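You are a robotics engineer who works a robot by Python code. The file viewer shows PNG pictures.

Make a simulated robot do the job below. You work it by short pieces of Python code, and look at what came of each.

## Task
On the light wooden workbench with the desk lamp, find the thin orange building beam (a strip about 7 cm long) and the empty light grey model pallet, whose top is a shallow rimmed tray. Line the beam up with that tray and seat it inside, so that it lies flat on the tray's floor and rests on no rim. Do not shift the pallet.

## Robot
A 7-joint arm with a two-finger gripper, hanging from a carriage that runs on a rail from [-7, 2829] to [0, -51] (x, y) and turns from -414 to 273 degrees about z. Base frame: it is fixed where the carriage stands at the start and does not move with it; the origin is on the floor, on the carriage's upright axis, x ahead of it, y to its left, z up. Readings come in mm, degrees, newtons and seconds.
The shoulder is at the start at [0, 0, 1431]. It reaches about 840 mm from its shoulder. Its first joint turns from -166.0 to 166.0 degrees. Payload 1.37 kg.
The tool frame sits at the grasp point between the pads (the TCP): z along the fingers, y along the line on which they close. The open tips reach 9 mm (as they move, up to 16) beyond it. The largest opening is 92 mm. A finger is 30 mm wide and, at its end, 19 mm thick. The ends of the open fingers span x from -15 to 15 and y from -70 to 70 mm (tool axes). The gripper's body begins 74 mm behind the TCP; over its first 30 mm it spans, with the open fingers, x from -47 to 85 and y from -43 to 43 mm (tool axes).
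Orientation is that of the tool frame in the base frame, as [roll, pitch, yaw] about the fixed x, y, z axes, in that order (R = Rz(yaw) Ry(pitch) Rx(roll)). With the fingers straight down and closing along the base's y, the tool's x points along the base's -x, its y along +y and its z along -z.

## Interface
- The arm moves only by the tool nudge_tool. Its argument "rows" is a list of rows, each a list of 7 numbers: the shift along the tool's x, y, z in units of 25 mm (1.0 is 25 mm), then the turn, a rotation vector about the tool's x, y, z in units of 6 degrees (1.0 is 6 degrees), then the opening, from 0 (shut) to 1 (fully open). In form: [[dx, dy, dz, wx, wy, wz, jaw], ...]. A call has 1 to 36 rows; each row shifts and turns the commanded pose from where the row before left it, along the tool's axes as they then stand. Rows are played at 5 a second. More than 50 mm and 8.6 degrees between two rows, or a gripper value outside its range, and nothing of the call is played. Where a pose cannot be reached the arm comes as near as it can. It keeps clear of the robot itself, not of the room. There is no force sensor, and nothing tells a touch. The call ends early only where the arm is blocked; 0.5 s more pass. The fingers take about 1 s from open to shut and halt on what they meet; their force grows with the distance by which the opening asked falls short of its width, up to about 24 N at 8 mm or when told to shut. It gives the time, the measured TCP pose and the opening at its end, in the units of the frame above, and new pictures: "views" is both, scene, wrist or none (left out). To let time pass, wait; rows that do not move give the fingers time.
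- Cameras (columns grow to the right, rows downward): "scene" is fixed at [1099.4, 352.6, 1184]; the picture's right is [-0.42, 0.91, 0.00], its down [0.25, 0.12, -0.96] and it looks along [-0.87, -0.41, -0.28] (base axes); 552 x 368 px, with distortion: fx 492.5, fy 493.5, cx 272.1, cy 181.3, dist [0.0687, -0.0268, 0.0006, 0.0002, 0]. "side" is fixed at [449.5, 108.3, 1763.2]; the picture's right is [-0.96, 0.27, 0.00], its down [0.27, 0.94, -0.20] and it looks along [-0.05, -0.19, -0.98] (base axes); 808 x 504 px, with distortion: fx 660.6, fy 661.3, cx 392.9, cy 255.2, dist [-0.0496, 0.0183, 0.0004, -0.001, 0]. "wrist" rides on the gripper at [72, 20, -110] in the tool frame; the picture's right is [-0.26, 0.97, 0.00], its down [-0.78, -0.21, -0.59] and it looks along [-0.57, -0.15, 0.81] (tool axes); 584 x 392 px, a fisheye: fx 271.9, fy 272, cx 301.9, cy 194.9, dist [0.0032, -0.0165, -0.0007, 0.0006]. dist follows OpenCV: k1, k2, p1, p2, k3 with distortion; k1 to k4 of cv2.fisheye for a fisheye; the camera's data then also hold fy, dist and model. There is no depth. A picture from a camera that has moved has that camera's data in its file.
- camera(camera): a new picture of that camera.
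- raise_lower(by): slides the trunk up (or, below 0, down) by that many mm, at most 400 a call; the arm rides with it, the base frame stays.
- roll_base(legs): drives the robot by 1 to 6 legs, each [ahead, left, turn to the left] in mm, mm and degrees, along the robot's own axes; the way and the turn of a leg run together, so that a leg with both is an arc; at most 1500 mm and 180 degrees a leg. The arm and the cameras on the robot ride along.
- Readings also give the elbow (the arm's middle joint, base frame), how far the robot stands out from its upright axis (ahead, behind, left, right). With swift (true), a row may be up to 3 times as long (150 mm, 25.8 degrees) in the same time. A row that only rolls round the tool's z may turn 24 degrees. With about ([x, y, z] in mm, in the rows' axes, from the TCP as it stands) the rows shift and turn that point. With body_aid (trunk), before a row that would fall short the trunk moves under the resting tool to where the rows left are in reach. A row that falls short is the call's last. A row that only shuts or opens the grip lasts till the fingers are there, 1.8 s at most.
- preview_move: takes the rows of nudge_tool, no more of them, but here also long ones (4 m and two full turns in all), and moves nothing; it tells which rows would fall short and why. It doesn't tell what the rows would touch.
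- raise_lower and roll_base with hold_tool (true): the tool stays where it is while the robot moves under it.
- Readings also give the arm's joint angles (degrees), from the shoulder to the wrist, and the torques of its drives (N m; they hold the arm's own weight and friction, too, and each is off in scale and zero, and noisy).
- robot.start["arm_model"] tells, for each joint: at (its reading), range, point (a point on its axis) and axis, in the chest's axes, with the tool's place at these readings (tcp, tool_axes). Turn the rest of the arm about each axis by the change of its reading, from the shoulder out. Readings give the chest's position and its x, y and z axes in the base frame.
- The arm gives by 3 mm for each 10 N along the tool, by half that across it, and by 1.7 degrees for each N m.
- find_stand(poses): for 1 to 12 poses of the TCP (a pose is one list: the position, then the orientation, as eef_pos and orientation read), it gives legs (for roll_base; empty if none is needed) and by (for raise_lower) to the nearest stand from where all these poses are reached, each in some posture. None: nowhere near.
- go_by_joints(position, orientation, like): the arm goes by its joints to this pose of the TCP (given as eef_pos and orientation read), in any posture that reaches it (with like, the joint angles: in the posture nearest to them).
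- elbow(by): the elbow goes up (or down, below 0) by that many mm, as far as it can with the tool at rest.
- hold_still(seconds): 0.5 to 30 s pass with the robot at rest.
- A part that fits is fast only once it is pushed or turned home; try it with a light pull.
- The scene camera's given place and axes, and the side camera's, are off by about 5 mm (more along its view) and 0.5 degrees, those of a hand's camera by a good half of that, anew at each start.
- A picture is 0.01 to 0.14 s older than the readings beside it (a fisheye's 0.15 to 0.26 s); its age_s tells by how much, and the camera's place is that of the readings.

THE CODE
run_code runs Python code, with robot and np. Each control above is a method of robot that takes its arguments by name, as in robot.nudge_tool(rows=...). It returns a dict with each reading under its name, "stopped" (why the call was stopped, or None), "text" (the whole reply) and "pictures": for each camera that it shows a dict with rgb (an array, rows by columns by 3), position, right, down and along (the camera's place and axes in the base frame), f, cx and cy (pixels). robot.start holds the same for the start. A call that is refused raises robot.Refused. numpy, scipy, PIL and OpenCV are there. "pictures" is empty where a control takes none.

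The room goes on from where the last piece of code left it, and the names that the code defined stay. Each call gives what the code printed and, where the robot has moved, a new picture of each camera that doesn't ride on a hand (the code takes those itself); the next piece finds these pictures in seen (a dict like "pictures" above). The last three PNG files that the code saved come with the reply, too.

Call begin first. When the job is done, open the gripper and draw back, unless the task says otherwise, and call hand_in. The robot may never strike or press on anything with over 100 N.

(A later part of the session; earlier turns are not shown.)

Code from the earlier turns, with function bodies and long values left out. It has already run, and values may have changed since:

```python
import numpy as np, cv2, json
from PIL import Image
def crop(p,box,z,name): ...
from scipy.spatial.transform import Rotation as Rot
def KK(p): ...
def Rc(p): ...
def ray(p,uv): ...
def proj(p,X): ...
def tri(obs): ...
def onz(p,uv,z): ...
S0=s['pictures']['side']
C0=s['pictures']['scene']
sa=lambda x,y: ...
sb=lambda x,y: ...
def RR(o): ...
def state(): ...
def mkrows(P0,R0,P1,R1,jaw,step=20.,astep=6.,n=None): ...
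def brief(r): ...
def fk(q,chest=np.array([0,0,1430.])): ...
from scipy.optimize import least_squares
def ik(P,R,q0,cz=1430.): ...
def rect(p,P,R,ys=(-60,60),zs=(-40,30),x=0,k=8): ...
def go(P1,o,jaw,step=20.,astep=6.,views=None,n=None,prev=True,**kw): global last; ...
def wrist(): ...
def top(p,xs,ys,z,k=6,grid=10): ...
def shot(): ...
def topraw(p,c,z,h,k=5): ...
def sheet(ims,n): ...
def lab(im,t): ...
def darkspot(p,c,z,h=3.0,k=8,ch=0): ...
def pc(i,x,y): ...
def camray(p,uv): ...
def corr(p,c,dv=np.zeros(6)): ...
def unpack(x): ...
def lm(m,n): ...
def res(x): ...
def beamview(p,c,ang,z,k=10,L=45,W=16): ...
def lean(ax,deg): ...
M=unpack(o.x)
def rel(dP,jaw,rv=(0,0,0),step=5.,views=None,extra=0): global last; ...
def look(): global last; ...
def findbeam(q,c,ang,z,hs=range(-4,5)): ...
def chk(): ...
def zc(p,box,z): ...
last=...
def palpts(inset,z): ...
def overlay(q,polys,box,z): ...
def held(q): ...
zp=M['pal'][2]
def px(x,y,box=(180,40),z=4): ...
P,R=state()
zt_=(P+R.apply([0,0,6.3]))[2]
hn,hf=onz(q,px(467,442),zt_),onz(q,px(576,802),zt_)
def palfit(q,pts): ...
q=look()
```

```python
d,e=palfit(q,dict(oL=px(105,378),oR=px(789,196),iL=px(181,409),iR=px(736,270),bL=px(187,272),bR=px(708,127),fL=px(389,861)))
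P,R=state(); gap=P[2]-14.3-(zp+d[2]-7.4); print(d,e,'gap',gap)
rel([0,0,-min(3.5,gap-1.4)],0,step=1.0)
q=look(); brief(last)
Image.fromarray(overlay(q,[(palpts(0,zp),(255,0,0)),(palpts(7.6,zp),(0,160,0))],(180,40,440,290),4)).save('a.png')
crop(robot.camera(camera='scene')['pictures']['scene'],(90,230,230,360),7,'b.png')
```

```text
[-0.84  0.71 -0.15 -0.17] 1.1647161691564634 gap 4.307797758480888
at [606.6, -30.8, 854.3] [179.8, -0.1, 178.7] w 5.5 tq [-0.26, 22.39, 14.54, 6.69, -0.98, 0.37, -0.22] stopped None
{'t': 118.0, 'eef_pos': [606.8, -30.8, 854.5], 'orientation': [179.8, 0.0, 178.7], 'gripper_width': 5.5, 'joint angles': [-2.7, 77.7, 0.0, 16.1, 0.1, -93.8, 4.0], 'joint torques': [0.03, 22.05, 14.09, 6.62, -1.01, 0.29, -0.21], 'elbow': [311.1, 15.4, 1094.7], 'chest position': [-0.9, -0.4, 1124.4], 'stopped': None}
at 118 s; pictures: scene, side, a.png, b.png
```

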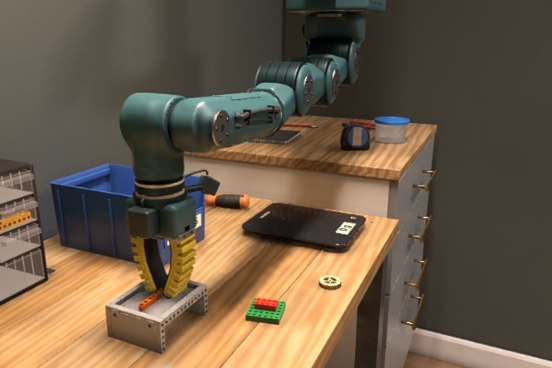

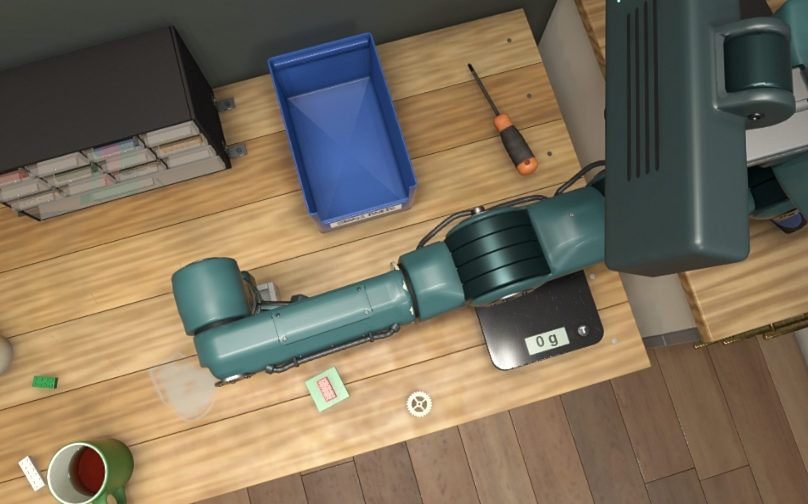

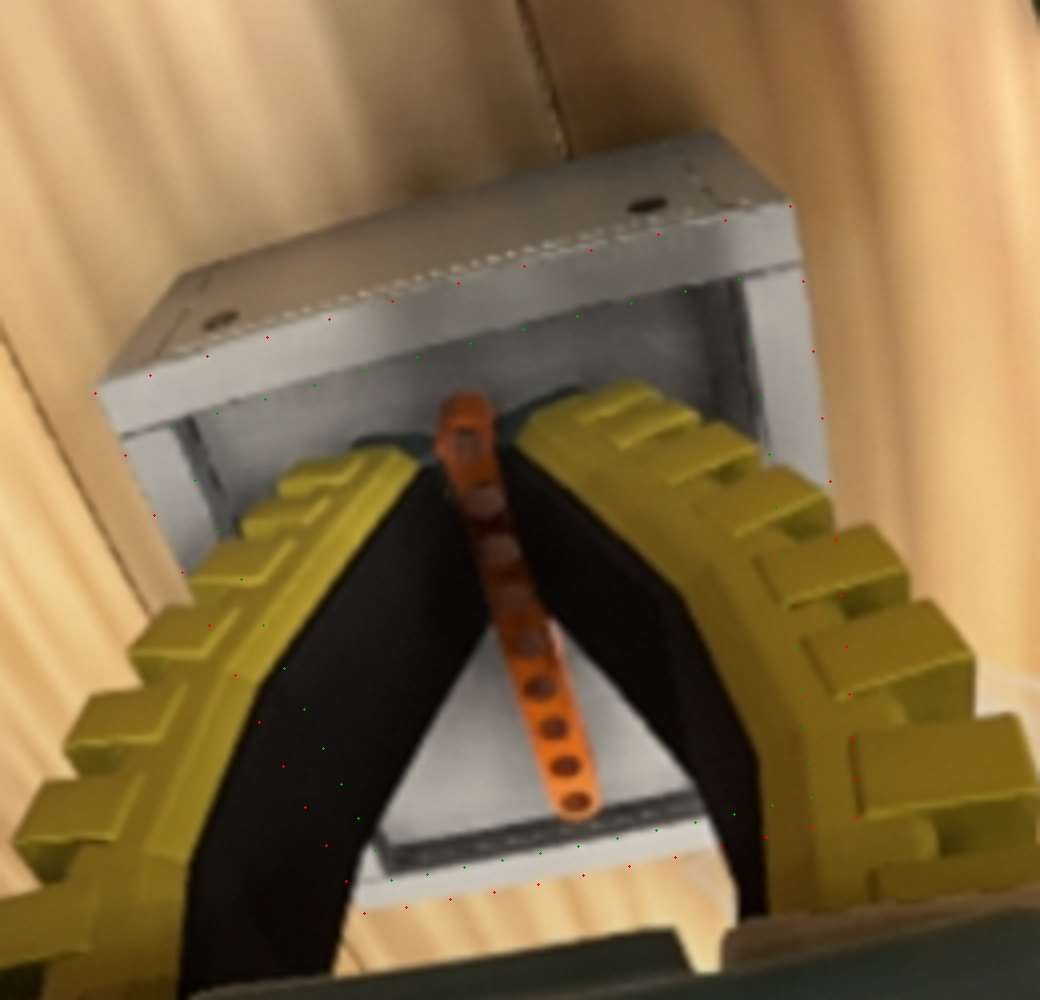

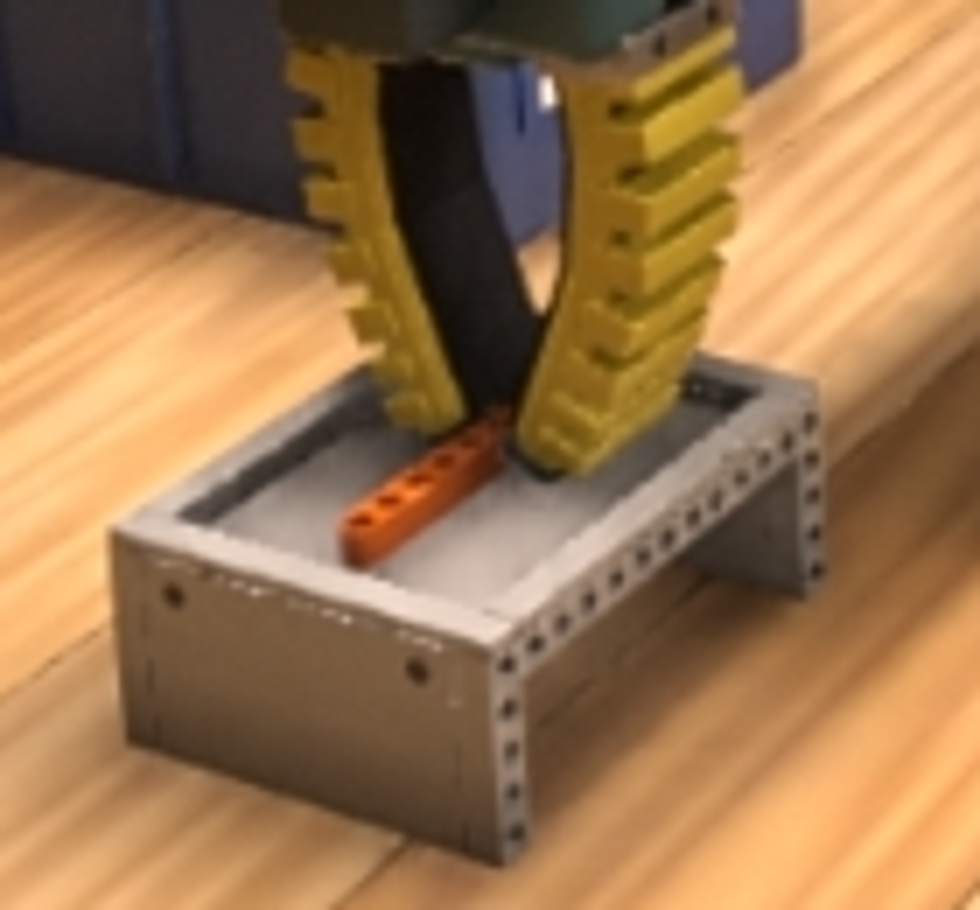

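```python
d,e=palfit(q,dict(oL=px(97,387),oR=px(795,201),iL=px(174,420),iR=px(741,276),bL=px(181,277),bR=px(710,129),fL=px(386,874)))
P,R=state(); gap=P[2]-14.3-(zp+d[2]-7.4); print(d,e,'gap',gap)
if gap>1.5: rel([0,0,-min(1.2,gap-1.1)],0,step=0.6)
Q=[look()]
for j in [0.05,0.095,0.15]:
    last=robot.nudge_tool(rows=[[0,0,0,0,0,0,j]]*3); Q.append(look()); print(j,last['gripper_width'],last['eef_pos'],last['joint torques'])
Image.fromarray(sheet([zc(a,(195,60,395,275),3) for a in Q],2)).save('a.png')
crop(robot.camera(camera='scene')['pictures']['scene'],(90,230,230,360),7,'b.png')
```

```text
[-0.49  0.09 -0.56 -0.22] 1.3929021216711135 gap 2.7095509643469313
at [605.8, -31.8, 853.4] [179.8, 0.0, 178.7] w 5.5 tq [-0.3, 21.94, 13.9, 6.66, -0.98, 0.32, -0.27] stopped None
0.05 5.5 [605.8, -31.8, 853.4] [-0.25, 21.59, 14.16, 6.79, -0.95, 0.31, -0.23]
0.095 9.7 [606.0, -31.9, 853.2] [-0.23, 21.49, 14.12, 6.52, -0.93, 0.33, -0.2]
0.15 15.0 [606.2, -31.9, 853.6] [-0.18, 21.09, 13.51, 6.21, -0.94, 0.22, -0.2]
at 123 s; pictures: scene, side, a.png, b.png
```

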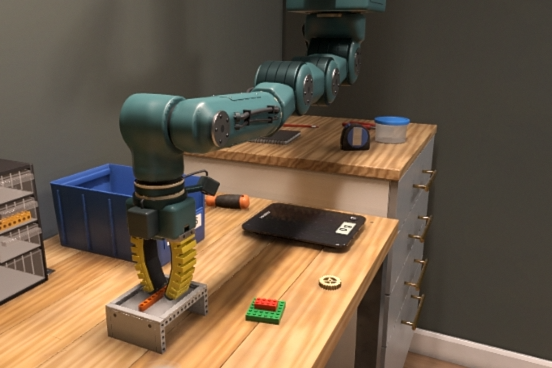

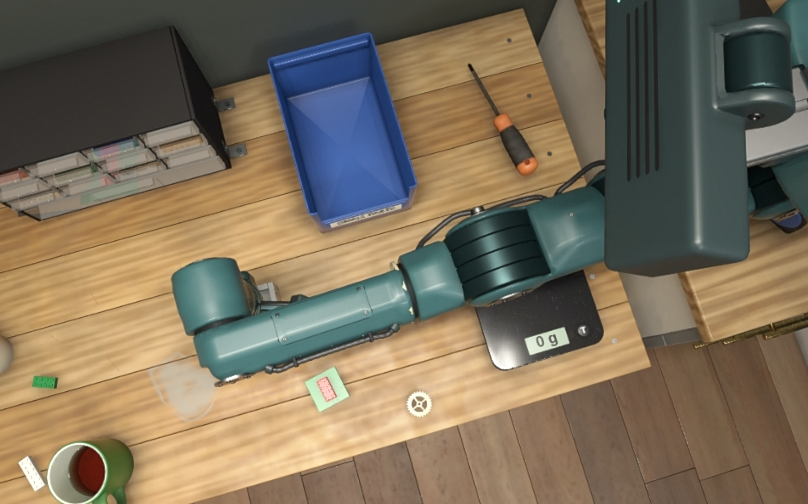

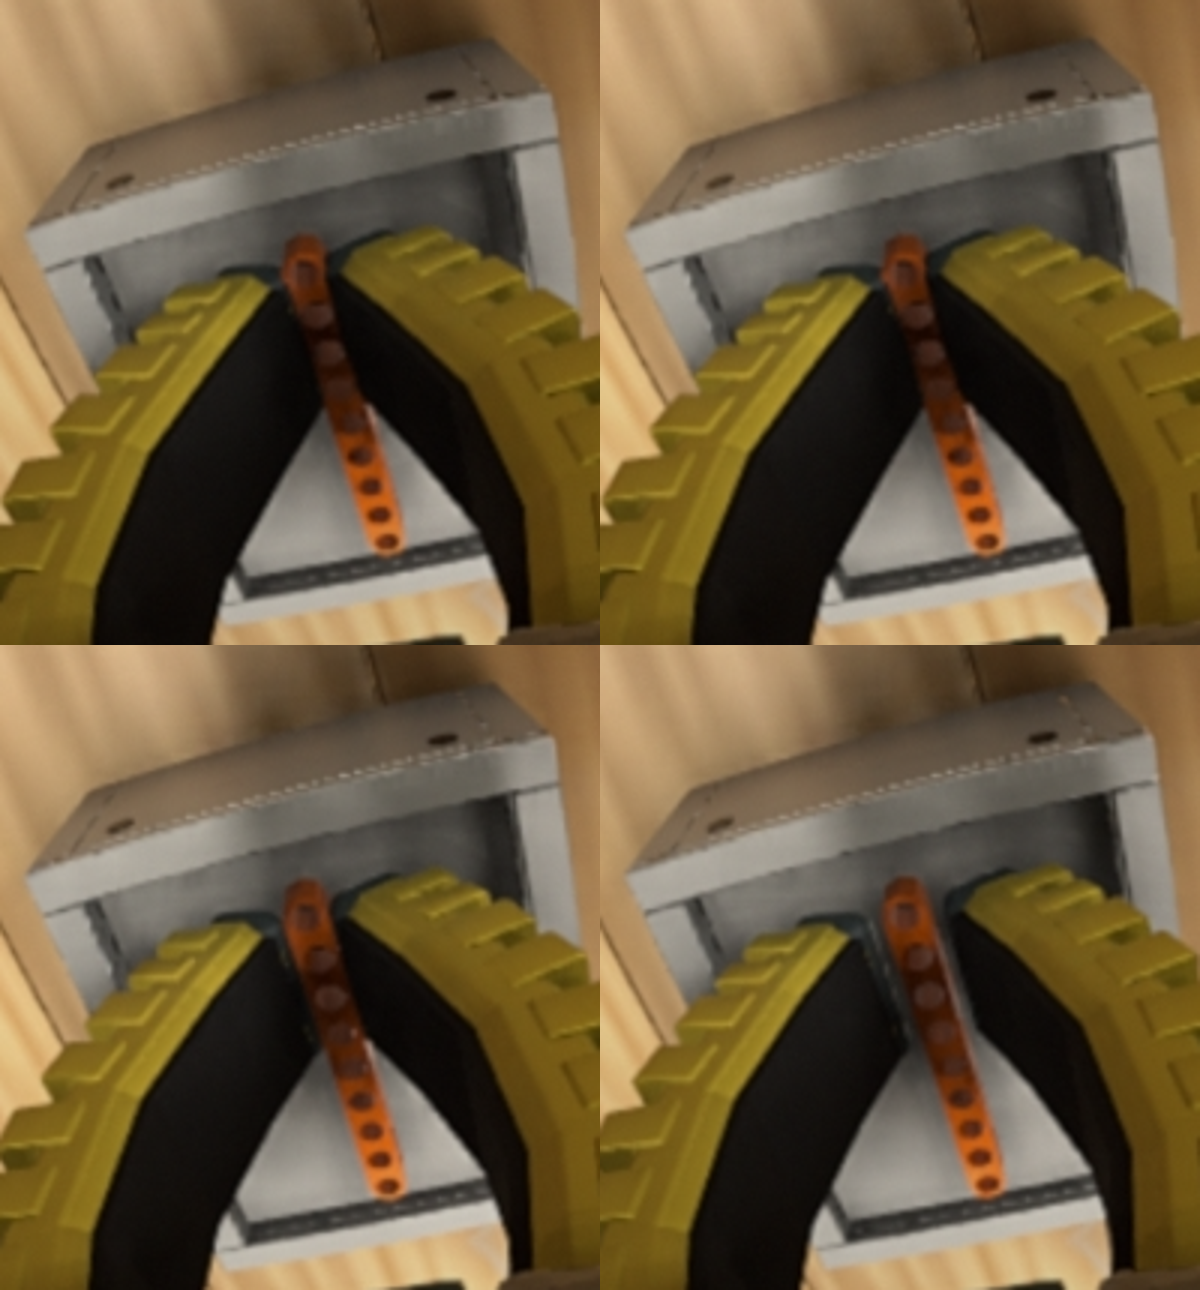

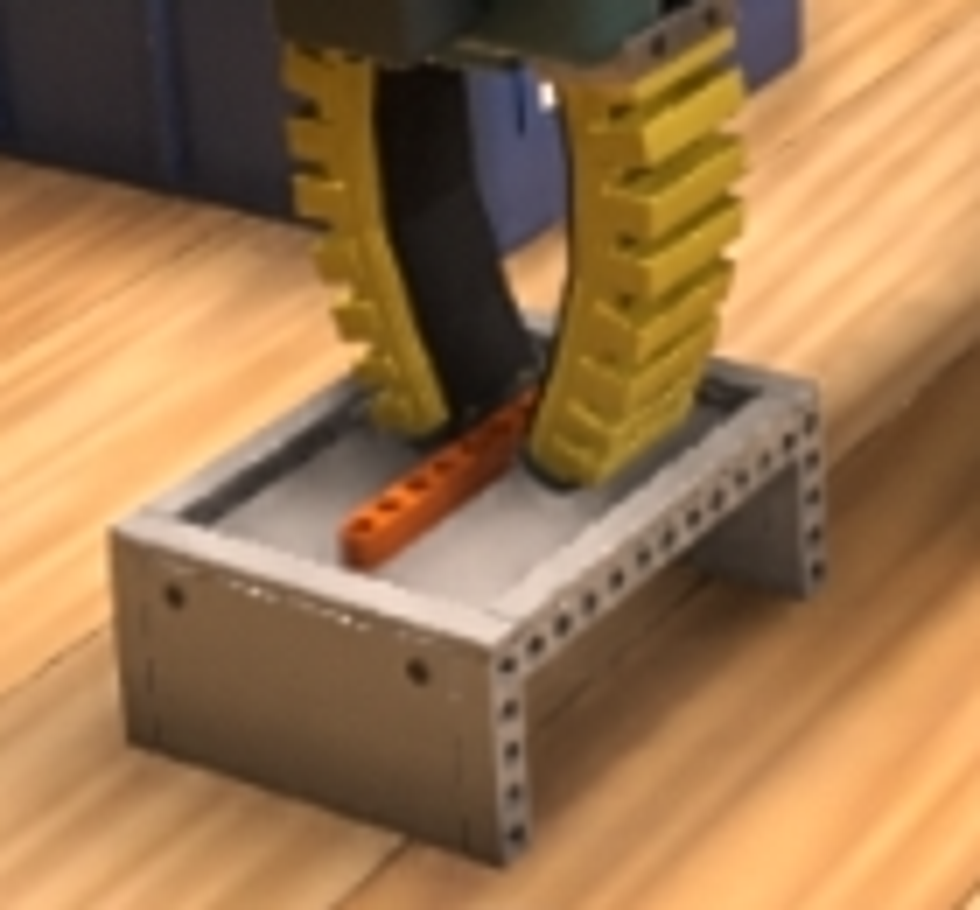

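```python
rel([0,0,6],0.15,step=2)
rel([0,0,26],0.15,step=5)
go([575,-31,900],[180,0,179],0.15,step=8)
rel([0,0,0],1.0,extra=3)
q=look(); brief(last)
fb=findbeam(q,[623,-32],-1,845.6); print(fb)
Image.fromarray(top(q,(560,690),(-90,25),845.4,k=7)).save('a.png')
crop(robot.camera(camera='scene')['pictures']['scene'],(90,230,230,360),7,'b.png')
```

```text
at [608.9, -30.2, 859.0] [179.8, -0.1, 178.7] w 15.0 tq [-0.09, 22.29, 13.54, 6.73, -0.94, 0.36, -0.19] stopped None
at [609.0, -31.3, 884.7] [179.8, 0.0, 178.7] w 15.0 tq [-0.29, 21.38, 14.17, 6.18, -0.97, 0.38, -0.23] stopped None
at [573.2, -31.2, 900.1] [179.9, 0.1, 179.3] w 15.0 err [-1.8 -0.2  0.1] stopped None
at [573.3, -29.7, 901.7] [-179.7, 0.2, 179.2] w 91.5 tq [-0.27, 20.4, 14.12, 6.59, -0.93, 0.3, -0.21] stopped None
{'t': 129.3, 'eef_pos': [573.4, -29.7, 901.8], 'orientation': [-179.7, 0.2, 179.2], 'gripper_width': 91.5, 'joint angles': [-3.1, 53.1, 31.3, 25.2, -0.3, -109.5, 3.7], 'joint torques': [0.12, 20.14, 13.92, 6.49, -0.91, 0.3, -0.2], 'elbow': [282.2, 13.0, 1057.2], 'chest position': [0.6, 0.4, 1131.7], 'stopped': None}
(array([625.88, -31.74]), np.float64(-1.1721270334028855), np.float64(8.000455631502895), 3, np.float64(0.05769230769229594))
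at 129 s; pictures: scene, side, a.png, b.png
```

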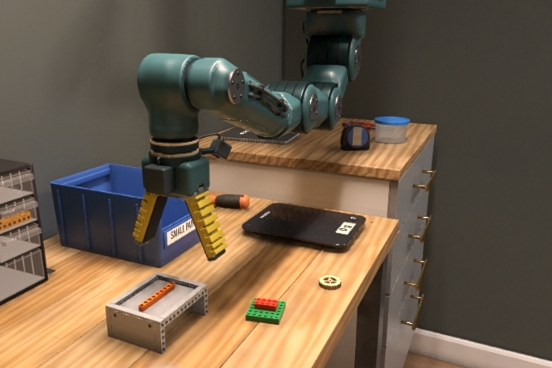

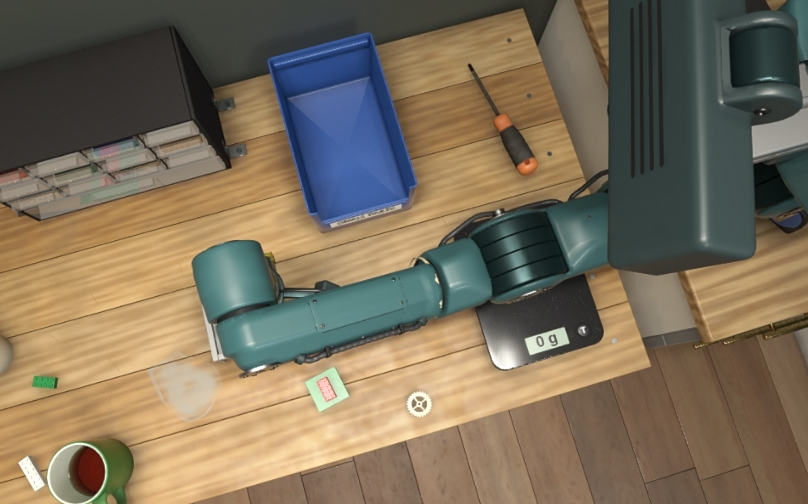

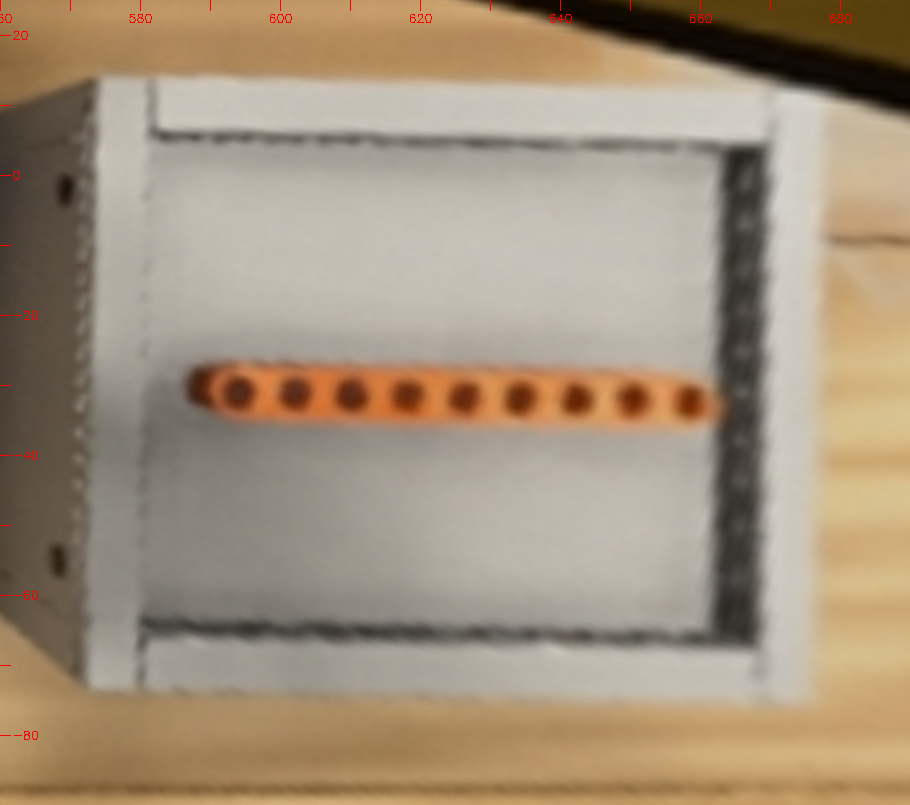

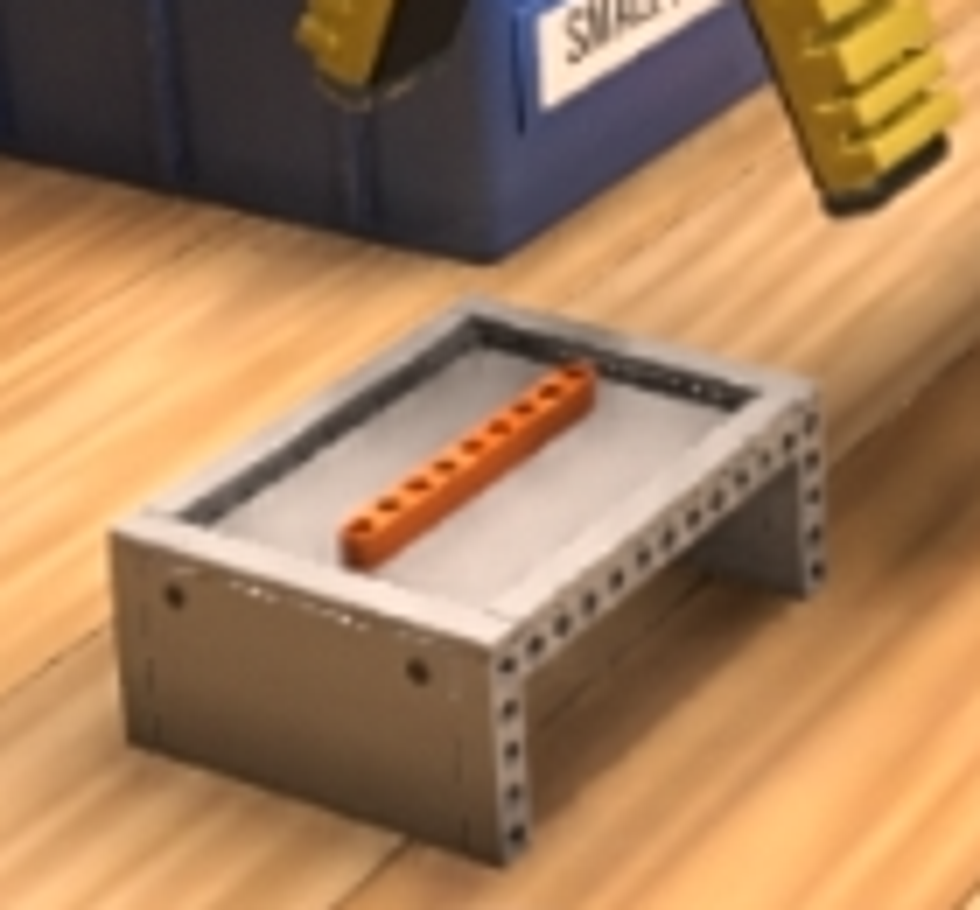

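```python
last=robot.raise_lower(by=250); brief(last)
go([400,220,1110],[180,0,180],1.0,step=20); brief(last)
last=robot.hold_still(seconds=2)
S1=robot.camera(camera='side')['pictures']['side'];C1=robot.camera(camera='scene')['pictures']['scene']
def shift(a,b,box,mask=None):
    A,B=[cv2.cvtColor(p['rgb'][box[1]:box[3],box[0]:box[2]],cv2.COLOR_RGB2GRAY).astype(np.float32) for p in (a,b)]
    m=np.full(A.shape,255,np.uint8)
    if mask: m[mask[1]-box[1]:mask[3]-box[1],mask[0]-box[0]:mask[2]-box[0]]=0
    c,W=cv2.findTransformECC(A,B,np.eye(2,3,dtype=np.float32),cv2.MOTION_EUCLIDEAN,(3,100,1e-6),m,3)
    ctr=np.array([A.shape[1]/2,A.shape[0]/2,1]);return round(c,3),W@ctr-ctr[:2],round(np.degrees(np.arcsin(W[1,0])),2)
print('pallet side px',shift(S0,S1,(195,277,296,366),(214,305,276,338)))
print('pallet scene px',shift(C0,C1,(100,266,214,358),(134,278,180,314)))
Image.fromarray(np.hstack([zc(S0,(185,265,305,375),5),zc(S1,(185,265,305,375),5)])).save('a.png')
Image.fromarray(np.clip(np.abs(S1['rgb'].astype(int)-S0['rgb'])*3,0,255).astype(np.uint8)).save('b.png')
```

```text
{'t': 133.3, 'eef_pos': [573.2, -30.9, 1148.8], 'orientation': [-179.7, 0.2, 179.2], 'gripper_width': 91.5, 'joint angles': [-3.1, 53.2, 32.6, 23.4, -0.3, -109.0, 3.8], 'joint torques': [-0.4, 20.91, 13.99, 6.91, -1.0, 0.21, -0.18], 'elbow': [279.2, 14.7, 1307.4], 'chest position': [-1.0, -0.5, 1379.7], 'stopped': None}
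at [399.7, 219.5, 1111.1] [179.9, -0.2, -179.9] w 91.5 err [-0.3 -0.5  1.1] stopped None
{'t': 137.0, 'eef_pos': [399.7, 219.5, 1111.1], 'orientation': [179.9, -0.2, -179.9], 'gripper_width': 91.5, 'joint angles': [-36.3, 5.5, 69.1, 41.4, 0.2, -116.1, 36.2], 'joint torques': [-0.07, 13.56, 14.04, 6.26, -0.91, 0.2, -0.2], 'elbow': [140.2, 103.2, 1240.0], 'chest position': [-1.1, -0.6, 1401.8], 'stopped': None}
pallet side px (0.994, array([-0.06,  0.13]), np.float32(-0.03))
pallet scene px (0.999, array([0.06, 0.07]), np.float32(-0.05))
at 139 s; pictures: scene, side, a.png, b.png
```

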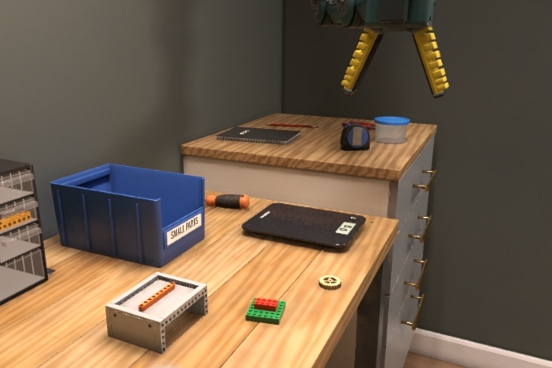

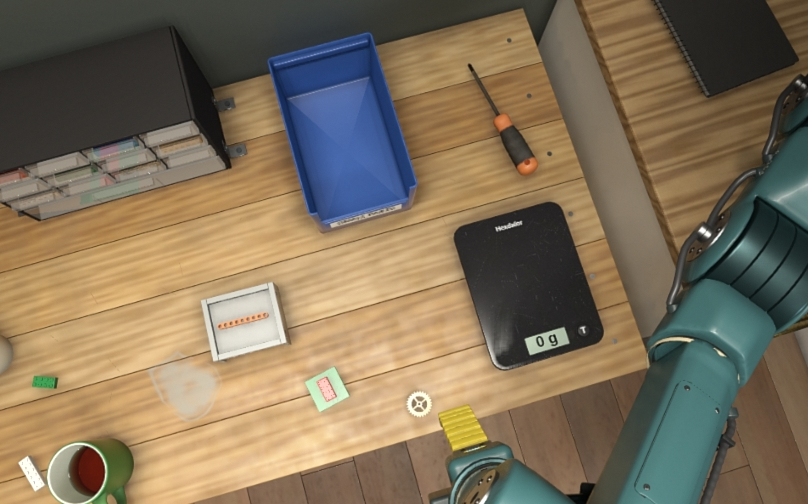

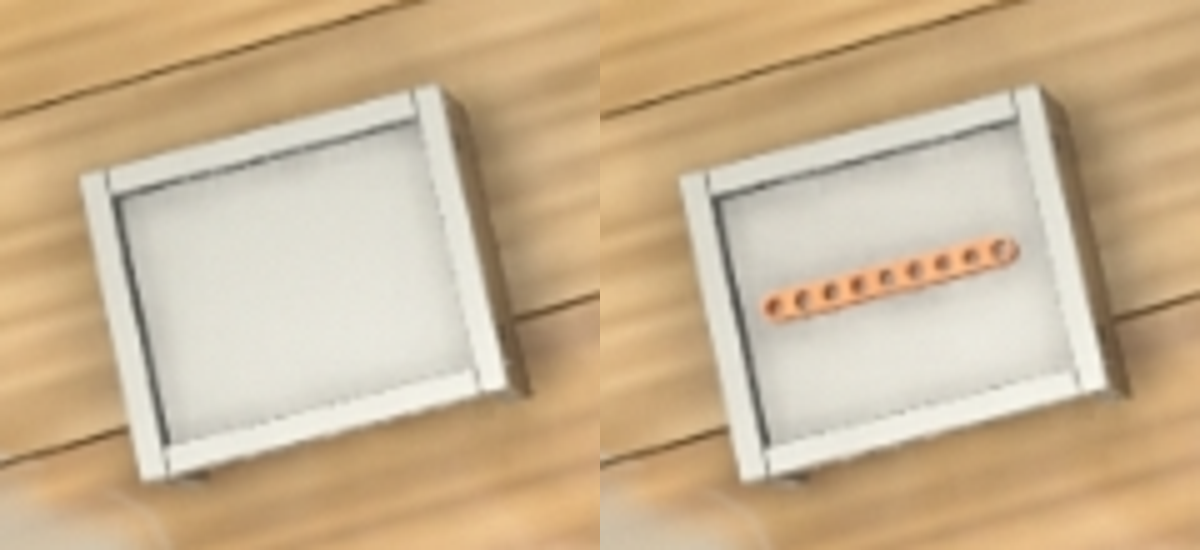

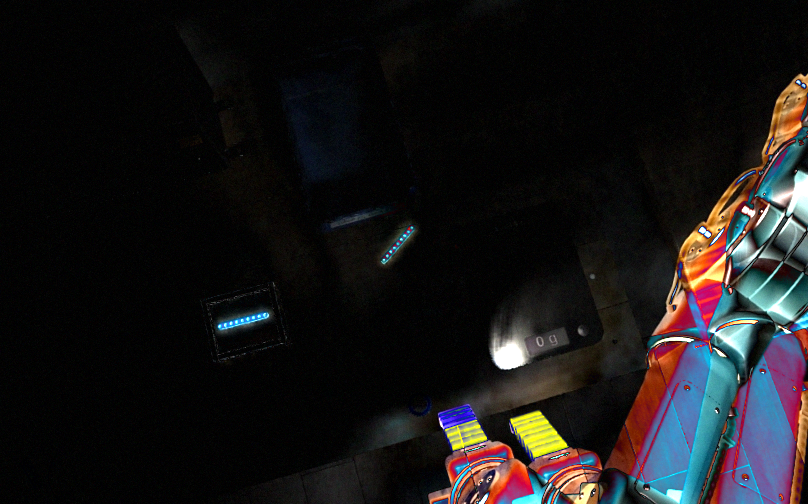

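Request:
hand_in()

```text
Handed in.
```

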